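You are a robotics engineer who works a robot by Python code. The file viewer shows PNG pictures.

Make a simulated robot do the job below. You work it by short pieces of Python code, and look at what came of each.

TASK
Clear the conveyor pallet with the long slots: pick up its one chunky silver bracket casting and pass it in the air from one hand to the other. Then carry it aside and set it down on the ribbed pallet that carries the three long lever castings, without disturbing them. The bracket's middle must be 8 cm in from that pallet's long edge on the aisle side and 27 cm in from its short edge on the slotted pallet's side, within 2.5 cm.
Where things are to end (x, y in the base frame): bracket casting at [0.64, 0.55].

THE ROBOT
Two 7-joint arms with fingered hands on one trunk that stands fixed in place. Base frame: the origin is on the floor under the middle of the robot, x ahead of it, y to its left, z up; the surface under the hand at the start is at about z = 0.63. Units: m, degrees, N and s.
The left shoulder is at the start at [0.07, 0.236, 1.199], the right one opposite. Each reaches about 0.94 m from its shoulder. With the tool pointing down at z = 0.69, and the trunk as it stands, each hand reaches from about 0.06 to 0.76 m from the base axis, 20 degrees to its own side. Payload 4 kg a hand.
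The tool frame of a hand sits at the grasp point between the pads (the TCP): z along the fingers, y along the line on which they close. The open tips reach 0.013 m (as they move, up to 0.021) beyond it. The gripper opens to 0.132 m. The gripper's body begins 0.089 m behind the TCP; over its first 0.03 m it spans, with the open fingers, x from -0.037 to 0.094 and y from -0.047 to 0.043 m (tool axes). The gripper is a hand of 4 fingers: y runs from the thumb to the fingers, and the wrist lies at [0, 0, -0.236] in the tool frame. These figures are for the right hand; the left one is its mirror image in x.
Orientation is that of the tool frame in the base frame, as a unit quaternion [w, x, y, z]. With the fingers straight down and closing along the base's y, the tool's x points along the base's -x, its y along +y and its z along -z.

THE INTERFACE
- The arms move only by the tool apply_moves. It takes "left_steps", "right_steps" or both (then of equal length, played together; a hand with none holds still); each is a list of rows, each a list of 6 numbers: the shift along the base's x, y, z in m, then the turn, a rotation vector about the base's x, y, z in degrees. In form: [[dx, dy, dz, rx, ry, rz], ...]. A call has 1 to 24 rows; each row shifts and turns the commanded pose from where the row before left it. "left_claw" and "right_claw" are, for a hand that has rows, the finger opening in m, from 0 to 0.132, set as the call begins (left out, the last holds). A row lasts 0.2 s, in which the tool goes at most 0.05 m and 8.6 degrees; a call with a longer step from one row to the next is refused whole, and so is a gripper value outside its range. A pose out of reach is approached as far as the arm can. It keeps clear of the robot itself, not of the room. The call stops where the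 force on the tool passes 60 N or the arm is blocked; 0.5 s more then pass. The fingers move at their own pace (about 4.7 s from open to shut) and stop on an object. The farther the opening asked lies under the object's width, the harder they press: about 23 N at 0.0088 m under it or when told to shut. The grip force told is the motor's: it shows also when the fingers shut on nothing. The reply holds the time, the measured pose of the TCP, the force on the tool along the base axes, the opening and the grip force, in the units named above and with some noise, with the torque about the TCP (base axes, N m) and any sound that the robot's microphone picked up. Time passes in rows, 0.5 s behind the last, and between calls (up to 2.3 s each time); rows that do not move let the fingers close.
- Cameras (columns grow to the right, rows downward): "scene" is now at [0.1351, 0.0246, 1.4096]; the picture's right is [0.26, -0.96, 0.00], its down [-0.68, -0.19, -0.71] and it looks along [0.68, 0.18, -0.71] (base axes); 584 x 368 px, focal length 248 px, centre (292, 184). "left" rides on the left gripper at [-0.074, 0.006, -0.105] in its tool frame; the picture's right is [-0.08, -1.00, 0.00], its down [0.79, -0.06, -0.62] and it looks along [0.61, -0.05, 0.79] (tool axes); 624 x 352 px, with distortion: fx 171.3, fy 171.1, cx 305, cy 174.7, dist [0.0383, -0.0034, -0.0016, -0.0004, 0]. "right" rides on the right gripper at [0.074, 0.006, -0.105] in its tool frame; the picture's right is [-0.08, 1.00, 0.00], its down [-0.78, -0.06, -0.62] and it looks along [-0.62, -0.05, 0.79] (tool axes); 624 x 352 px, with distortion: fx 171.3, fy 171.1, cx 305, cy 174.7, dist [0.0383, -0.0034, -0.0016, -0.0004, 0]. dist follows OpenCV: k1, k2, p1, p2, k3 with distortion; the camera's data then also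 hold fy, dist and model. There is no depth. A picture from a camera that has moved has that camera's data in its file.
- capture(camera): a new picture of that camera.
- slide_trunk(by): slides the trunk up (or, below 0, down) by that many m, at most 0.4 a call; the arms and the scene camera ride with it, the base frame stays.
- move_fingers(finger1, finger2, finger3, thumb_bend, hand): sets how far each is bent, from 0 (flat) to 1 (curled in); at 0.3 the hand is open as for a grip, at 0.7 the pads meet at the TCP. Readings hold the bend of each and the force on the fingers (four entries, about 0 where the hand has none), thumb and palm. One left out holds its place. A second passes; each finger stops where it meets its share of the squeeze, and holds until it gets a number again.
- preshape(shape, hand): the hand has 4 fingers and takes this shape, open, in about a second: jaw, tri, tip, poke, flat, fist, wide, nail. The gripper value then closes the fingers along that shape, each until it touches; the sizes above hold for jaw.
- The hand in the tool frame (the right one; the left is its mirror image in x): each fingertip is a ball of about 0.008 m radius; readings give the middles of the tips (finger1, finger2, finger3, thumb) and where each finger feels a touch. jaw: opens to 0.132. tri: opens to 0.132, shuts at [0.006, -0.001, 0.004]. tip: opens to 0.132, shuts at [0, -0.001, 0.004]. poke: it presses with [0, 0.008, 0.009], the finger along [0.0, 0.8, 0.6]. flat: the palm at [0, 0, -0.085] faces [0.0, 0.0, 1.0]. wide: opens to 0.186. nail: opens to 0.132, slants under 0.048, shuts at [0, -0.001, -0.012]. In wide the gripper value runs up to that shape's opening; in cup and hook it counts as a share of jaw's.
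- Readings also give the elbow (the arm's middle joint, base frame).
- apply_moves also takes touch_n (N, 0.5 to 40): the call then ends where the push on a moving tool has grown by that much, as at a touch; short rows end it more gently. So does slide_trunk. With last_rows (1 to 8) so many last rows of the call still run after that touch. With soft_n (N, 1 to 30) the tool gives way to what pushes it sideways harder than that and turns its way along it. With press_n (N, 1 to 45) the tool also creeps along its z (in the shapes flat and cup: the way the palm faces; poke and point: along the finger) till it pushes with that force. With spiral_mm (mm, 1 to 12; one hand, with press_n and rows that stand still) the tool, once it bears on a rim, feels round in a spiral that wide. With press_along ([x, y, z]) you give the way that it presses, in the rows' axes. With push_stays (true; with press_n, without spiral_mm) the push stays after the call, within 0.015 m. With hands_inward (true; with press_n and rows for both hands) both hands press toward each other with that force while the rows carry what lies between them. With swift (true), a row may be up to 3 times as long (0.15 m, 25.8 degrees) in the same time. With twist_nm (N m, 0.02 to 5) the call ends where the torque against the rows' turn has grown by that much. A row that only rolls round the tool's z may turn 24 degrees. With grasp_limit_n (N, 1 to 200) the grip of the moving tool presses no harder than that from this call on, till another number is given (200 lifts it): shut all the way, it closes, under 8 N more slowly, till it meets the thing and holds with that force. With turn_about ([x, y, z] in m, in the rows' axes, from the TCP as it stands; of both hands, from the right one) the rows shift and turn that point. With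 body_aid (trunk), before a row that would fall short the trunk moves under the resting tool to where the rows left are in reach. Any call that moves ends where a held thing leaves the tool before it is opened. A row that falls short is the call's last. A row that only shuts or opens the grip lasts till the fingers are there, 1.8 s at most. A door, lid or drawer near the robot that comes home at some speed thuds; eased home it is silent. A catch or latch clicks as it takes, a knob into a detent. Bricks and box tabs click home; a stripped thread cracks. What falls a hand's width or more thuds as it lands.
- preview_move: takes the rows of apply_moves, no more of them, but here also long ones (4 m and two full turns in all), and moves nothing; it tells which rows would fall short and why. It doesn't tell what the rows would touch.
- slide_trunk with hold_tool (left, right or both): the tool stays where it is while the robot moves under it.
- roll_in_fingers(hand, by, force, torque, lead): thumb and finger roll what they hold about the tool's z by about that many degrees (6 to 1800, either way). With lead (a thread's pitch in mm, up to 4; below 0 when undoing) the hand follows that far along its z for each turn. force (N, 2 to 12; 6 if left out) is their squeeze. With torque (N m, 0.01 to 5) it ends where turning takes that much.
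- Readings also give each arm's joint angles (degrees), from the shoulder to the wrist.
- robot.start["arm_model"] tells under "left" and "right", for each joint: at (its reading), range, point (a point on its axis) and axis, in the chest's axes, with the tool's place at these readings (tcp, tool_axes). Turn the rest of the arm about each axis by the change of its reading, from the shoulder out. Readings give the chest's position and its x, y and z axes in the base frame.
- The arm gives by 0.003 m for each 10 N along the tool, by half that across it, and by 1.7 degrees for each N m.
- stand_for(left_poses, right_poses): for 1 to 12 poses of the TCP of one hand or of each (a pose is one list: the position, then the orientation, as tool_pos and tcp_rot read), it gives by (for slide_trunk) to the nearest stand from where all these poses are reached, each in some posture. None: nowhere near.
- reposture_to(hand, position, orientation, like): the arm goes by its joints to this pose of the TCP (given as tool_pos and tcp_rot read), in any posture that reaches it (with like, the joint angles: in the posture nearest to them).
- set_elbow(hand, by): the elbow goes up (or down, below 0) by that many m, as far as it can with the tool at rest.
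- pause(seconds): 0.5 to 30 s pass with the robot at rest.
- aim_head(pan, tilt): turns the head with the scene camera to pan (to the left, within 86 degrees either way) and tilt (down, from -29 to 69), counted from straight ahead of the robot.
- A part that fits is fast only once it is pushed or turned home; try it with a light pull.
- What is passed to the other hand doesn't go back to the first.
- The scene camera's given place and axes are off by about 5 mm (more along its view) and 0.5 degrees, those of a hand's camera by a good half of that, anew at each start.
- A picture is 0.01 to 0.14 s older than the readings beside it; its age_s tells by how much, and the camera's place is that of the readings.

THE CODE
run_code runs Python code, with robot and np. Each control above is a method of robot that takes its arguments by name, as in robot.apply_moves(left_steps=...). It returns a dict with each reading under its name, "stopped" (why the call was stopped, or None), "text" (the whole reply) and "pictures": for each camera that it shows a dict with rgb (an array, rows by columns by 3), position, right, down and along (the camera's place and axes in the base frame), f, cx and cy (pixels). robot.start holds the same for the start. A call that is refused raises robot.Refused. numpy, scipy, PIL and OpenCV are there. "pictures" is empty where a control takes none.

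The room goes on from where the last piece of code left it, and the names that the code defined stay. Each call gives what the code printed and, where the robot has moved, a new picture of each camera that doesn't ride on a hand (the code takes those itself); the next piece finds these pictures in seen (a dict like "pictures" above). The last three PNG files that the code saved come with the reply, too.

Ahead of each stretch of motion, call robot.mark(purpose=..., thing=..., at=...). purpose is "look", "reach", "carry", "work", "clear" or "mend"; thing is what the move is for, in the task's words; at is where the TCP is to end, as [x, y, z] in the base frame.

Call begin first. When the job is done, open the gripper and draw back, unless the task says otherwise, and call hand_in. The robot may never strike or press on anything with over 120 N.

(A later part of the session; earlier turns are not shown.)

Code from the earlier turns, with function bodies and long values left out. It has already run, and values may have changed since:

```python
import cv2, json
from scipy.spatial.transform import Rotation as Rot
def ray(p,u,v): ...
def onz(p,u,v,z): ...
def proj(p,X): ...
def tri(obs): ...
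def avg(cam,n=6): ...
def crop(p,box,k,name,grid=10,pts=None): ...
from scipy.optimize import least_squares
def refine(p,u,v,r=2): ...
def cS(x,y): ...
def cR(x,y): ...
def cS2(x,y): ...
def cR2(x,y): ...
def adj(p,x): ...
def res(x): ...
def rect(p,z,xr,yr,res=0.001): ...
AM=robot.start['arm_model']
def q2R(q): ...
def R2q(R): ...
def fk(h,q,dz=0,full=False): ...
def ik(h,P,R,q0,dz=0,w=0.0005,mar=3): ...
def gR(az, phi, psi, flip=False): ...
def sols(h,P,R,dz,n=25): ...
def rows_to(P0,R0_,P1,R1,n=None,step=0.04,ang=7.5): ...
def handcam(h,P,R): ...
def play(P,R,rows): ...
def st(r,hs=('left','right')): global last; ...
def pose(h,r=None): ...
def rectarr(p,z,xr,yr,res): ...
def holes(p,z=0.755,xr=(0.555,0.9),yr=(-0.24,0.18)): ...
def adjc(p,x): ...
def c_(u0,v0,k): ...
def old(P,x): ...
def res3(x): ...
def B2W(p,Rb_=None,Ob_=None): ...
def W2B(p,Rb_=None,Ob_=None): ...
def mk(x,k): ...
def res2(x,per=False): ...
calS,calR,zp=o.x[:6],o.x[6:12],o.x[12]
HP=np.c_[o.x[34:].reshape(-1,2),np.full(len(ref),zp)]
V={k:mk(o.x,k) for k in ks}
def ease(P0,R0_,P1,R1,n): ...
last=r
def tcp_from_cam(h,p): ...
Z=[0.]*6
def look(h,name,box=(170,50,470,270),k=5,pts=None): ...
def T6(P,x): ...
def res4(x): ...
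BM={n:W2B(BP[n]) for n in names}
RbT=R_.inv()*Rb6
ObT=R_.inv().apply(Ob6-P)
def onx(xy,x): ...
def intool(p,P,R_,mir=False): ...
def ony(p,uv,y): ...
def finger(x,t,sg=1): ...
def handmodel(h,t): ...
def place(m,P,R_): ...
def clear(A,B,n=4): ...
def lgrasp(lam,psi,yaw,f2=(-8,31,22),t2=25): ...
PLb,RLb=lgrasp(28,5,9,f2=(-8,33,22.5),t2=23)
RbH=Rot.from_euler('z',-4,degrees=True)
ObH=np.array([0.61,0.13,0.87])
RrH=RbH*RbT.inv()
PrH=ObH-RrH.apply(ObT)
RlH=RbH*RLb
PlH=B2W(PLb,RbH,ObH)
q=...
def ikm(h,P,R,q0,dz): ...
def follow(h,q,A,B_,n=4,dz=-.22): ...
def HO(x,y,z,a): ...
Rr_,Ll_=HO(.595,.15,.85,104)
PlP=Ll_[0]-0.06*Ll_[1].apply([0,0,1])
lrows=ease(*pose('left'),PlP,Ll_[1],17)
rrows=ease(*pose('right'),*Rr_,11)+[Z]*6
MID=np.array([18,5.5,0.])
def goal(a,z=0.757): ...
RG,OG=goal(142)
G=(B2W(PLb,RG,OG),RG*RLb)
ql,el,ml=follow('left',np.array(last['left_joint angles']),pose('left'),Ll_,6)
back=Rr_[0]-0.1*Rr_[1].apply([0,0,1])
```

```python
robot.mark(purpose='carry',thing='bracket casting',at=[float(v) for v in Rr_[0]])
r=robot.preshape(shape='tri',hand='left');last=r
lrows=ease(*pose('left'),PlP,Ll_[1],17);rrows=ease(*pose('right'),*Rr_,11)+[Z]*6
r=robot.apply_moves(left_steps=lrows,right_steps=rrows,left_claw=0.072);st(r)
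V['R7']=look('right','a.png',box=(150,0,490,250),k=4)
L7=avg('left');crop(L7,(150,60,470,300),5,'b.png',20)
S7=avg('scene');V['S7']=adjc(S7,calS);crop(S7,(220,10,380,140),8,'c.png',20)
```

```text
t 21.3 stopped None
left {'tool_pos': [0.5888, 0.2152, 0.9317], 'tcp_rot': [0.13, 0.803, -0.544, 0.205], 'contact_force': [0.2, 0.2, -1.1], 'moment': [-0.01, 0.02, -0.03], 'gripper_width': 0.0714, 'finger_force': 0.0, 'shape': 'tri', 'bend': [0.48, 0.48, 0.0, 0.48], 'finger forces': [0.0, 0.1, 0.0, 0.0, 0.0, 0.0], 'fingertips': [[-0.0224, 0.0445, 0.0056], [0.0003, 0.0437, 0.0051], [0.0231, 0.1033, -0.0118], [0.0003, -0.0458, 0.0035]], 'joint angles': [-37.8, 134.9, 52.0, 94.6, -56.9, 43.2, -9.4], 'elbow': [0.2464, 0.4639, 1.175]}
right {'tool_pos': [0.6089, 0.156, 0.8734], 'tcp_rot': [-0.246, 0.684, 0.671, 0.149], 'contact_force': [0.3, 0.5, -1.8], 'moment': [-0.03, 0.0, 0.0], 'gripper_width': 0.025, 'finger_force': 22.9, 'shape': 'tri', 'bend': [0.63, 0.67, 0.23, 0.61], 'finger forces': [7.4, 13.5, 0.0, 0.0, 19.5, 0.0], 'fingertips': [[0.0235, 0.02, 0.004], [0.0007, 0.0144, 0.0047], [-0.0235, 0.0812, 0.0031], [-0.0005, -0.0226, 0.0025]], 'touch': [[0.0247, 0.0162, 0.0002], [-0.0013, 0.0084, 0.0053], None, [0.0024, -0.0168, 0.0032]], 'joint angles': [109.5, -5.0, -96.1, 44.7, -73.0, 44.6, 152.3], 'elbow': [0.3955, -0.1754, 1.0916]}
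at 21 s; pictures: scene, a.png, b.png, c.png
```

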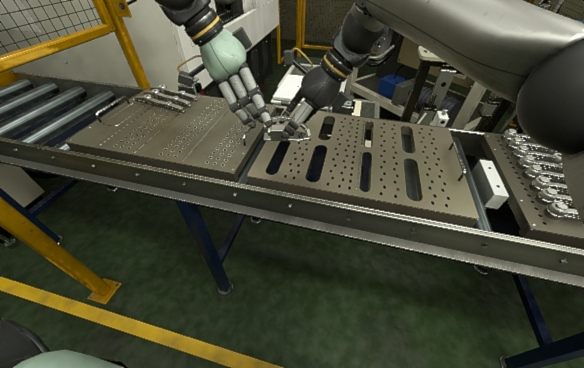

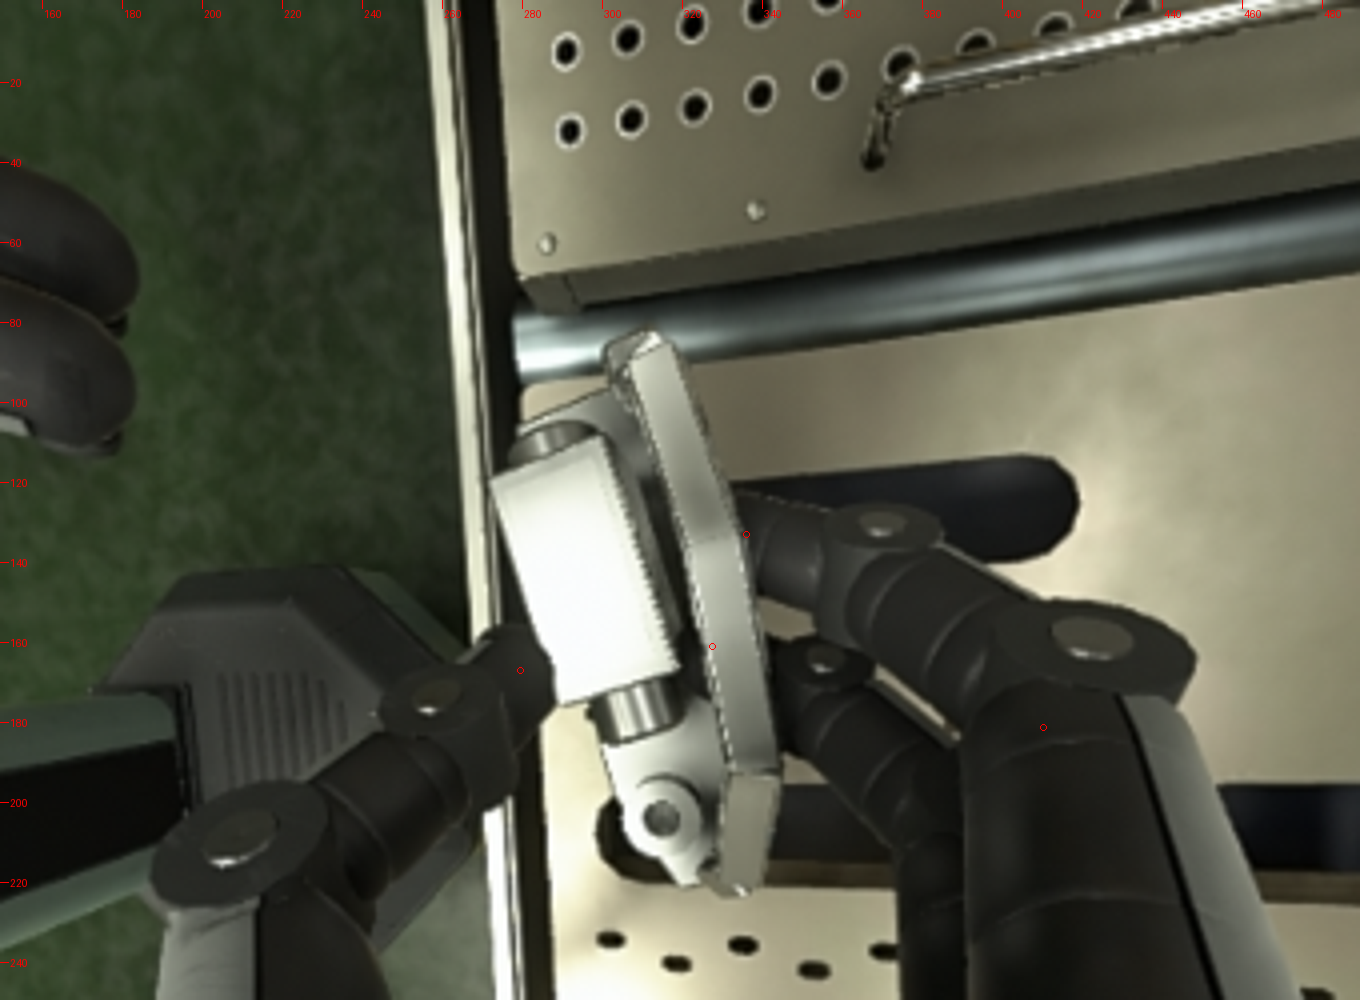

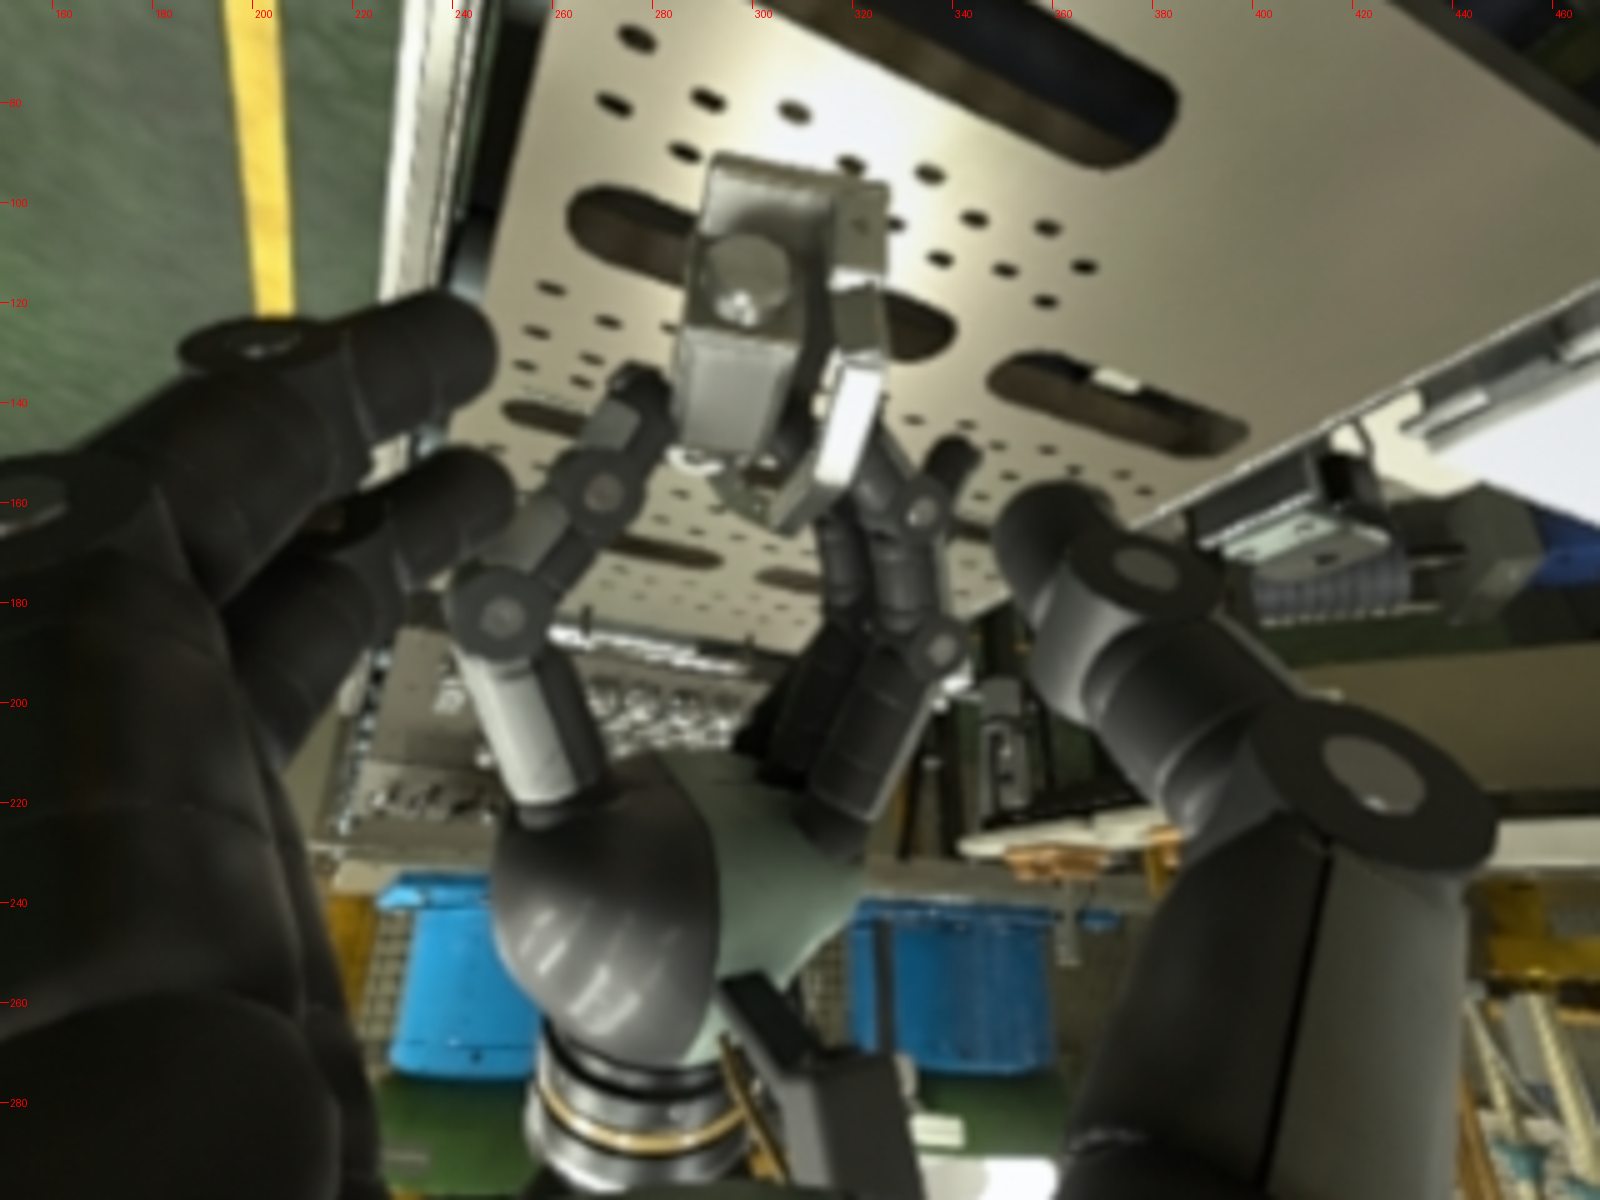

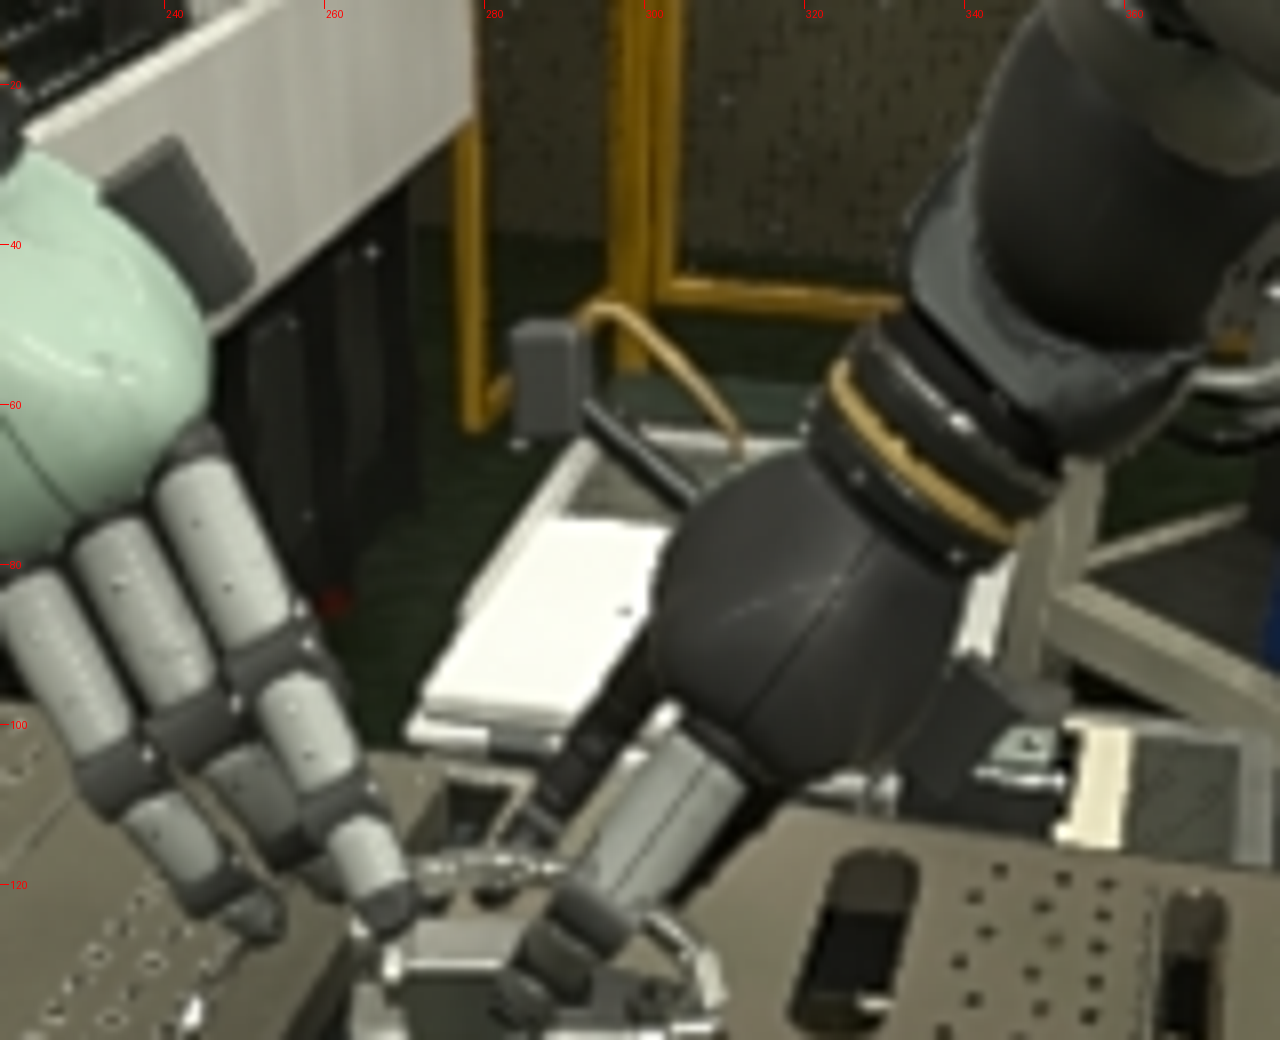

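```python
hs=holes(L7,zp,(0.555,0.8),(-0.05,0.18));ds=[(np.argmin(np.linalg.norm(HP-c,axis=1)),c,uv) for c,uv in hs]
print(len(ds),np.array([c-HP[j] for j,c,uv in ds])[:,:2].round(4).T)
cl=c_(150,60,5)
man=[(637,38),(614,104),(708,99),(685,152),(794,111),(930,174),(975,219),(940,259),(1048,228),(1006,270),(1084,267),(1046,301),(551,288),(609,321),(537,331)]
uvs=np.array([cl(*m) for m in man]);js=[np.argmin(np.linalg.norm(HP-onz(L7,*uv,zp),axis=1)) for uv in uvs]
print(np.array([onz(L7,*uv,zp)-HP[j] for uv,j in zip(uvs,js)])[:,:2].T)
ol=least_squares(lambda x:np.r_[(proj(adjc(L7,x),HP[js])-uvs).ravel()/.4,x[:3]/.002,x[3:]/.25],np.zeros(6),x_scale='jac');calL=ol.x;print(calL,ol.fun.std())
V['L7']=adjc(L7,calL)
Pr,Rr=tcp_from_cam('right',avg('right',4));Pl,Rl=tcp_from_cam('left',L7);print(Pr,Pl,Rr_[0],PlP)
Rb7=Rr*RbT;Ob7=Pr+Rr.apply(ObT)
pts=B2W(list(BM.values()),Rb7,Ob7);tr=Pr+Rr.apply(last['right_fingertips']);tl=Pl+Rl.apply(last['left_fingertips'])
crop(L7,(220,70,390,200),9,'b.png',10,pts=proj(V['L7'],np.r_[pts,tr,tl]))
crop(V['R7'],(0,0,624,352),2,'a.png',50,pts=proj(V['R7'],np.r_[pts,tr,tl]))
crop(S7,(235,95,325,155),14,'c.png',10,pts=proj(V['S7'],np.r_[pts,tr,tl]))
```

```text
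24 [[-0.0026 -0.0021 -0.0021 -0.0024 -0.0021 -0.0028  0.0001 -0.0019 -0.0021 -0.002  -0.0112 -0.0017  0.0044 -0.0017 -0.0015 -0.0011 -0.0016 -0.0011
  -0.001  -0.0013 -0.0017 -0.0024 -0.0009 -0.0008]
 [-0.0005  0.0004  0.0007 -0.0019 -0.0008 -0.0018 -0.0015 -0.0009  0.0004  0.0005 -0.0055  0.0006 -0.0232  0.0005  0.0005 -0.      0.0001 -0.0001
  -0.0001  0.0001 -0.0003 -0.0001 -0.0018 -0.0015]]
[[-0.0023 -0.0025 -0.0025 -0.0023 -0.0023 -0.0017 -0.0017 -0.0015 -0.0012 -0.001  -0.0026 -0.002  -0.0028 -0.002  -0.0026]
 [ 0.0011  0.0007  0.001   0.0007  0.0011  0.0007  0.0003 -0.0001  0.0003  0.0002  0.      0.0002 -0.     -0.0001  0.0002]]
[ 0.001   0.0003  0.0024  0.0322  0.1588 -0.0587] 0.4517076323183349
[0.6093 0.1564 0.8732] [0.5899 0.2163 0.9326] [0.6076 0.1567 0.8728] [0.5884 0.2169 0.9295]
at 21 s; pictures: b.png, a.png, c.png
```

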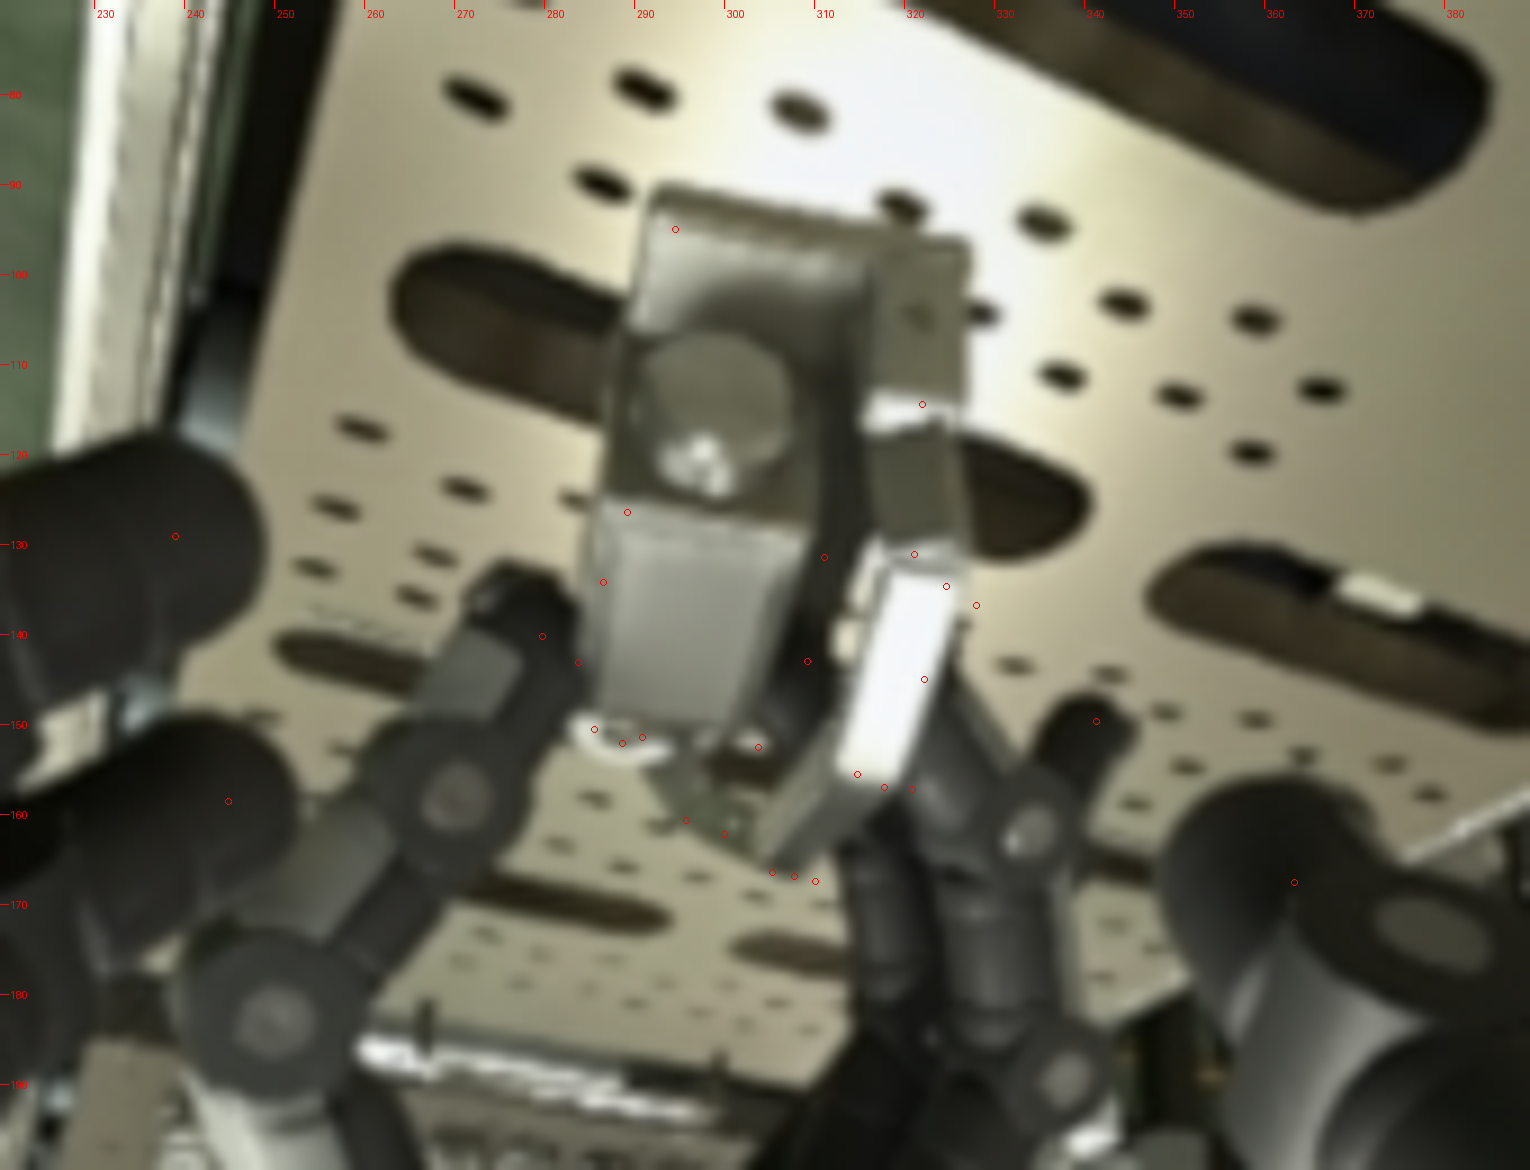

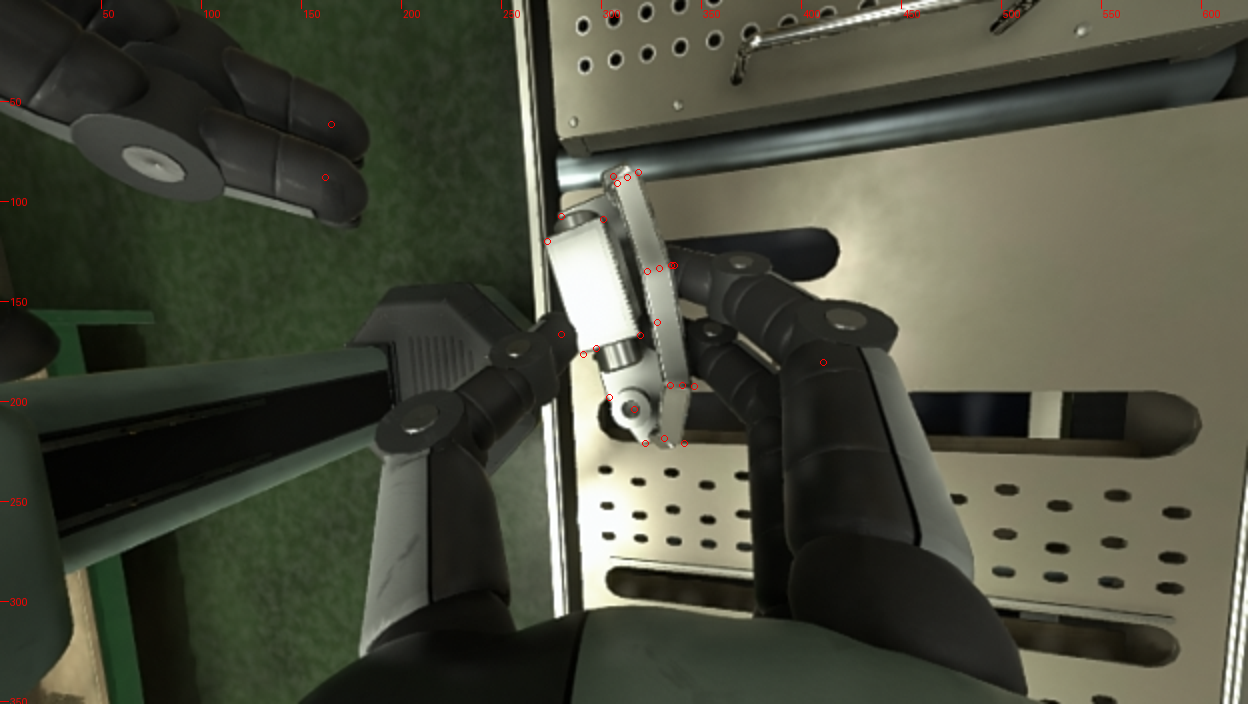

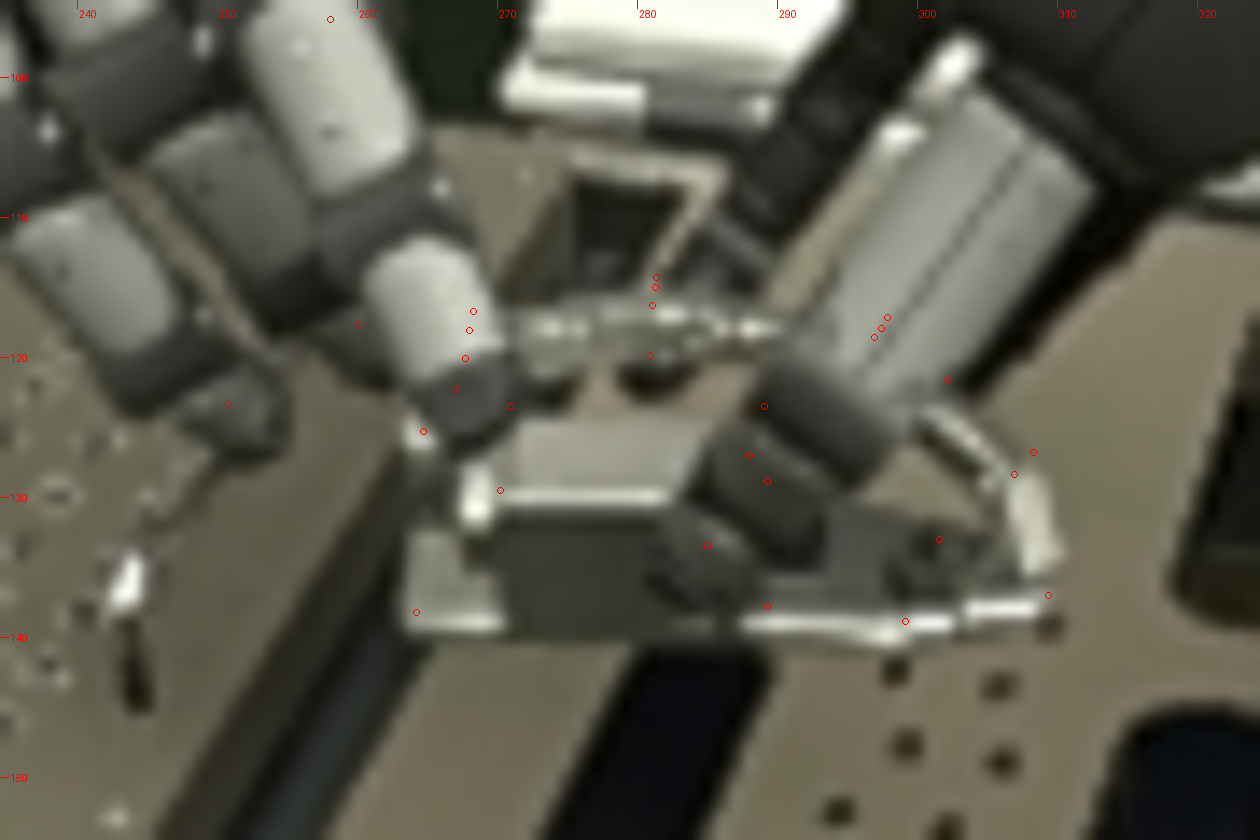

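```python
Ob7c=Ob7+Rb7.apply([-.002,.001,-.002])
PlH=B2W(PLb,Rb7,Ob7c);RlH=Rb7*RLb
robot.mark(purpose='reach',thing='bracket casting',at=[float(v) for v in PlH])
r=robot.apply_moves(left_steps=ease(Pl,Rl,PlH,RlH,6));st(r)
def both(tag):
    global Pr,Rr,Pl,Rl
    a=avg('right',5);b=avg('left',5);c=avg('scene',4)
    V['R'+tag]=adjc(a,calR);V['L'+tag]=adjc(b,calL);V['S'+tag]=adjc(c,calS)
    Pr,Rr=tcp_from_cam('right',a);Pl,Rl=tcp_from_cam('left',b)
    tr=Pr+Rr.apply(last['right_fingertips']);tl=Pl+Rl.apply(last['left_fingertips'])
    print('left tips',W2B(tl,Rb7,Ob7c).round(1))
    crop(a,(170,30,450,240),5,'a.png',20,pts=proj(V['R'+tag],np.r_[tr,tl]))
    crop(b,(190,90,430,270),6,'b.png',20,pts=proj(V['L'+tag],np.r_[tr,tl]))
    crop(c,(215,25,345,155),8,'c.png',20)
both('8')
```

```text
t 22.9 stopped None
left {'tool_pos': [0.5976, 0.1895, 0.8737], 'tcp_rot': [0.13, 0.803, -0.545, 0.204], 'contact_force': [-0.3, -0.4, -0.1], 'moment': [-0.02, -0.01, 0.02], 'gripper_width': 0.0714, 'finger_force': 0.0, 'shape': 'tri', 'bend': [0.48, 0.48, 0.0, 0.48], 'finger forces': [0.0, 0.0, 0.0, 0.0, 0.0, 0.0], 'fingertips': [[-0.0224, 0.0445, 0.0056], [0.0003, 0.0437, 0.0051], [0.0231, 0.1033, -0.0118], [0.0003, -0.0458, 0.0035]], 'joint angles': [-45.3, 134.9, 54.0, 98.1, -51.9, 35.7, -5.9], 'elbow': [0.2683, 0.4632, 1.1493]}
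right {'tool_pos': [0.609, 0.1561, 0.8734], 'tcp_rot': [-0.246, 0.684, 0.671, 0.149], 'contact_force': [0.0, -0.5, -1.4], 'moment': [-0.01, 0.01, 0.02], 'gripper_width': 0.025, 'finger_force': 22.4, 'shape': 'tri', 'bend': [0.63, 0.67, 0.23, 0.61], 'finger forces': [7.4, 13.5, 0.1, 0.1, 19.5, 0.0], 'fingertips': [[0.0235, 0.02, 0.004], [0.0007, 0.0144, 0.0047], [-0.0235, 0.0812, 0.0031], [-0.0005, -0.0226, 0.0025]], 'touch': [[0.0256, 0.0161, 0.0004], [-0.0005, 0.0089, 0.0051], None, [0.002, -0.0172, 0.003]], 'joint angles': [109.5, -5.0, -96.1, 44.7, -73.0, 44.6, 152.3], 'elbow': [0.3955, -0.1754, 1.0916]}
left tips [[-33.4  47.4   9.2]
 [-30.   27.9  20.4]
 [-87.5   7.7  45.7]
 [ 58.5  41.1  22.5]]
at 23 s; pictures: scene, a.png, b.png, c.png
```

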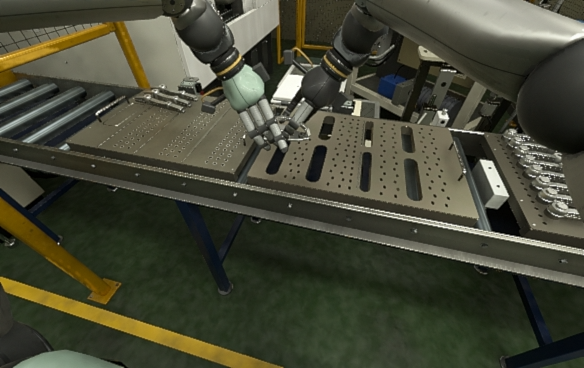

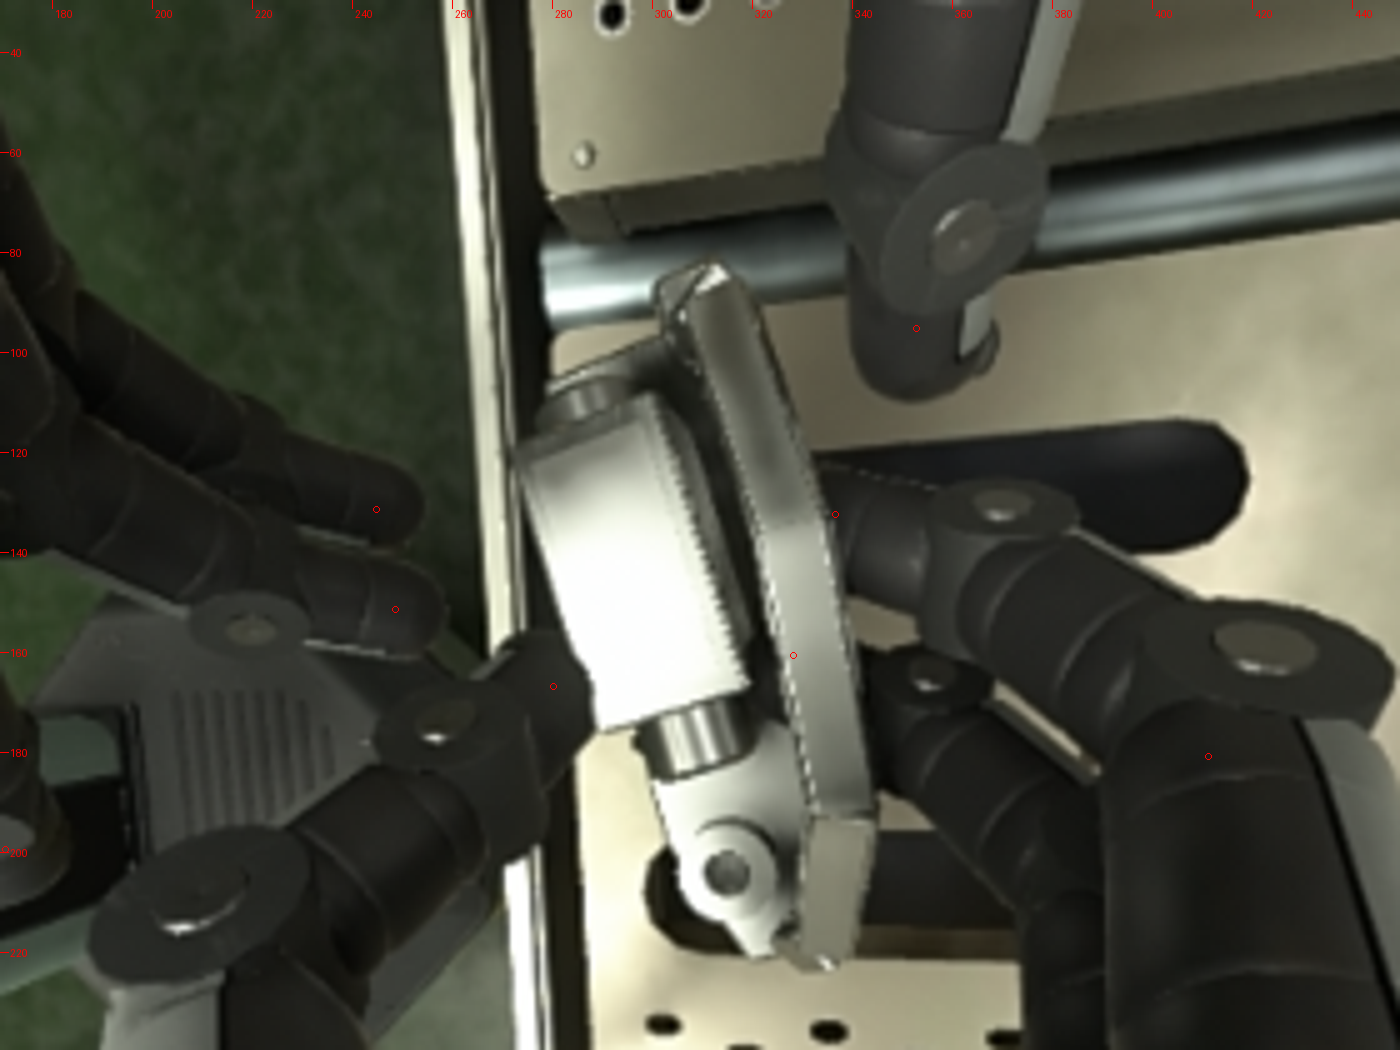

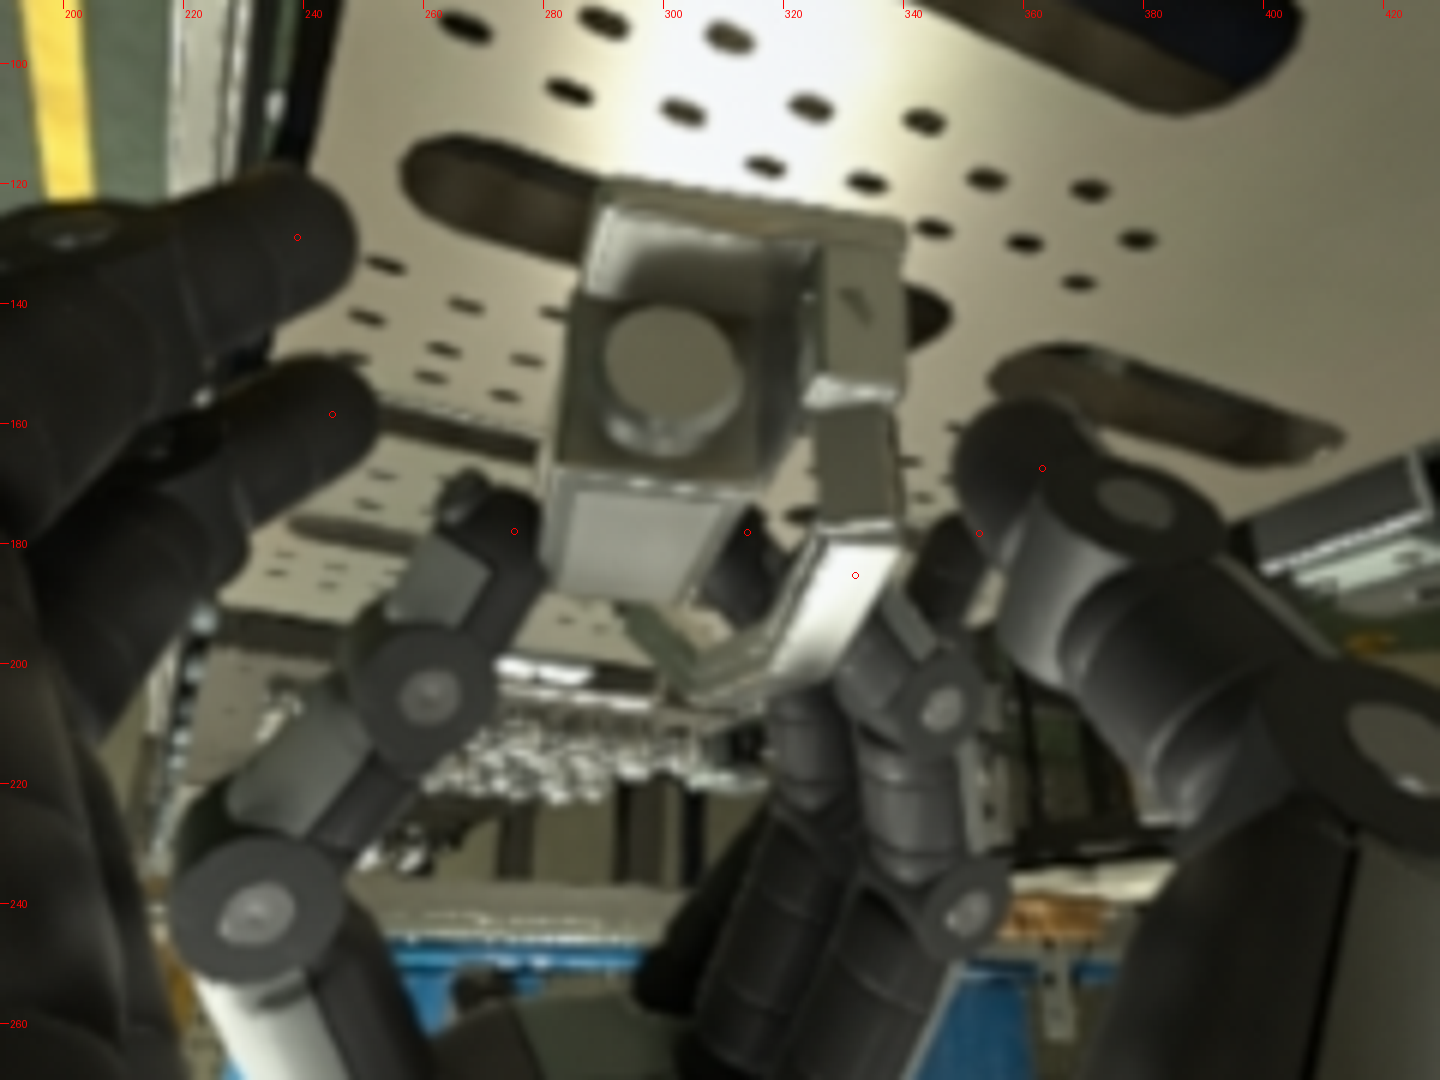

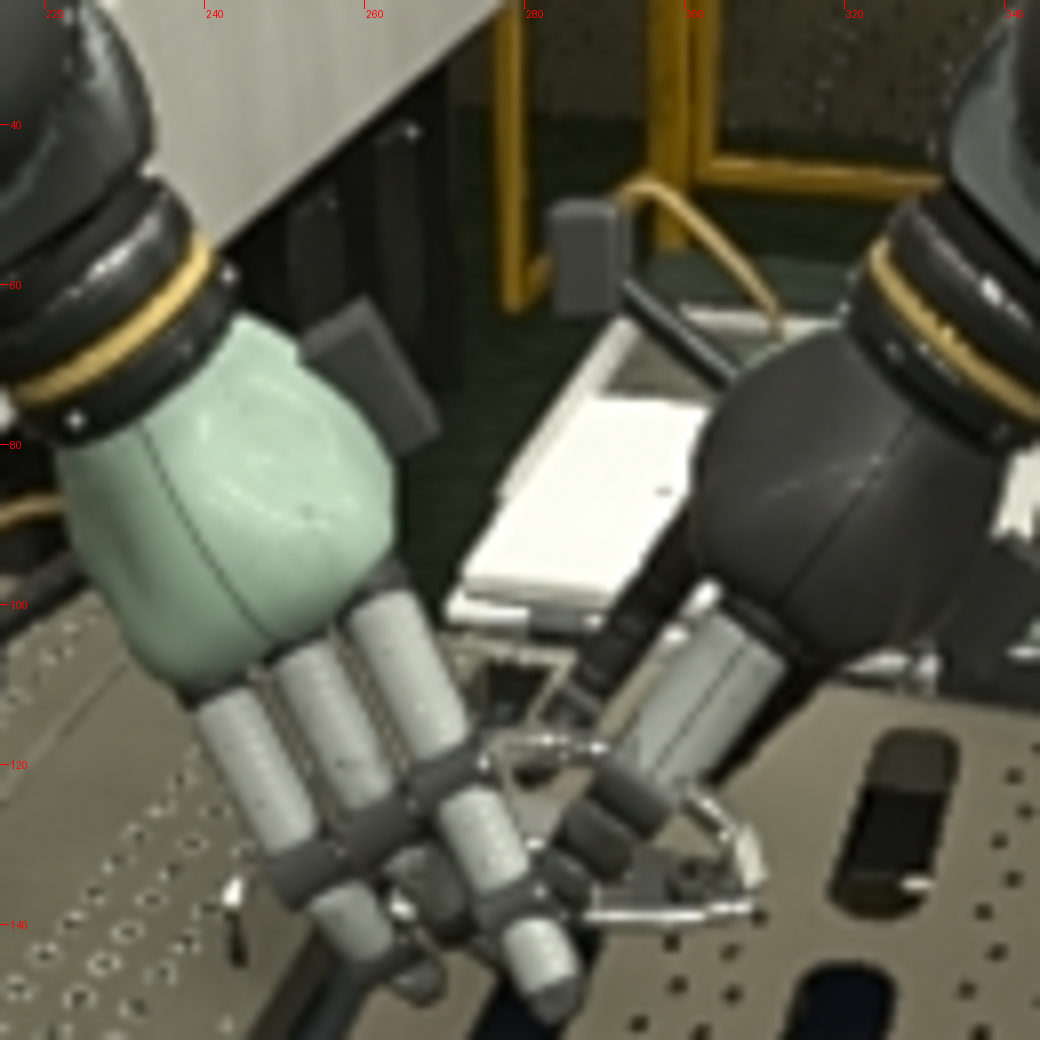

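```python
d=Rb7.apply([.001,.001,.002])
r=robot.apply_moves(left_steps=[list(map(float,np.r_[d,0,0,0]))]+[Z]*12,left_claw=0.0);st(r)
both('9')
print(W2B(Pl+Rl.apply([t for t in last['left_touch'] if t]),Rb7,Ob7c).round(1))
```

```text
t 26.0 stopped None
left {'tool_pos': [0.5994, 0.1924, 0.876], 'tcp_rot': [0.134, 0.803, -0.544, 0.201], 'contact_force': [1.5, -1.2, 0.8], 'mean force': [0.49, -0.14, 0.16], 'moment': [-0.06, 0.39, -0.14], 'gripper_width': 0.0265, 'finger_force': 22.9, 'shape': 'tri', 'bend': [0.68, 0.62, 0.14, 0.61], 'finger forces': [9.7, 10.8, 0.0, 0.1, 20.0, 0.0], 'fingertips': [[-0.0229, 0.0118, 0.0041], [0.0005, 0.0211, 0.0052], [0.0231, 0.0899, -0.0023], [-0.0003, -0.0211, 0.0016]], 'touch': [[-0.0224, 0.0081, 0.0118], [0.0004, 0.0153, 0.0037], None, [-0.0014, -0.022, -0.0126]], 'joint angles': [-45.2, 135.4, 53.8, 96.9, -52.3, 37.1, -6.5], 'elbow': [0.2712, 0.4599, 1.1548]}
right {'tool_pos': [0.6094, 0.1578, 0.8745], 'tcp_rot': [-0.244, 0.68, 0.675, 0.153], 'contact_force': [-1.1, 0.3, -1.1], 'mean force': [-0.4, 0.02, -1.69], 'moment': [0.02, -0.45, 0.22], 'gripper_width': 0.0241, 'finger_force': 22.3, 'shape': 'tri', 'bend': [0.68, 0.66, 0.25, 0.61], 'finger forces': [3.0, 21.3, 0.1, 0.0, 23.9, 0.0], 'fingertips': [[0.0221, 0.0134, 0.0022], [0.0001, 0.0154, 0.0036], [-0.0235, 0.0799, 0.0028], [-0.0005, -0.0226, 0.0025]], 'touch': [[0.0248, 0.0126, -0.0044], [-0.0016, 0.011, 0.0064], None, [0.0016, -0.0179, 0.0023]], 'joint angles': [109.5, -4.7, -95.7, 45.4, -72.7, 43.9, 152.2], 'elbow': [0.3947, -0.1744, 1.091]}
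left tips [[  1.4  53.8  13.6]
 [ -5.   31.7  23.8]
 [-70.9   6.4  41.4]
 [ 36.6  39.7  26.5]]
[[ 5.6 50.2  7.1]
 [ 0.7 33.2 25.1]
 [36.5 47.4 38.4]]
at 26 s; pictures: scene, a.png, b.png, c.png
```

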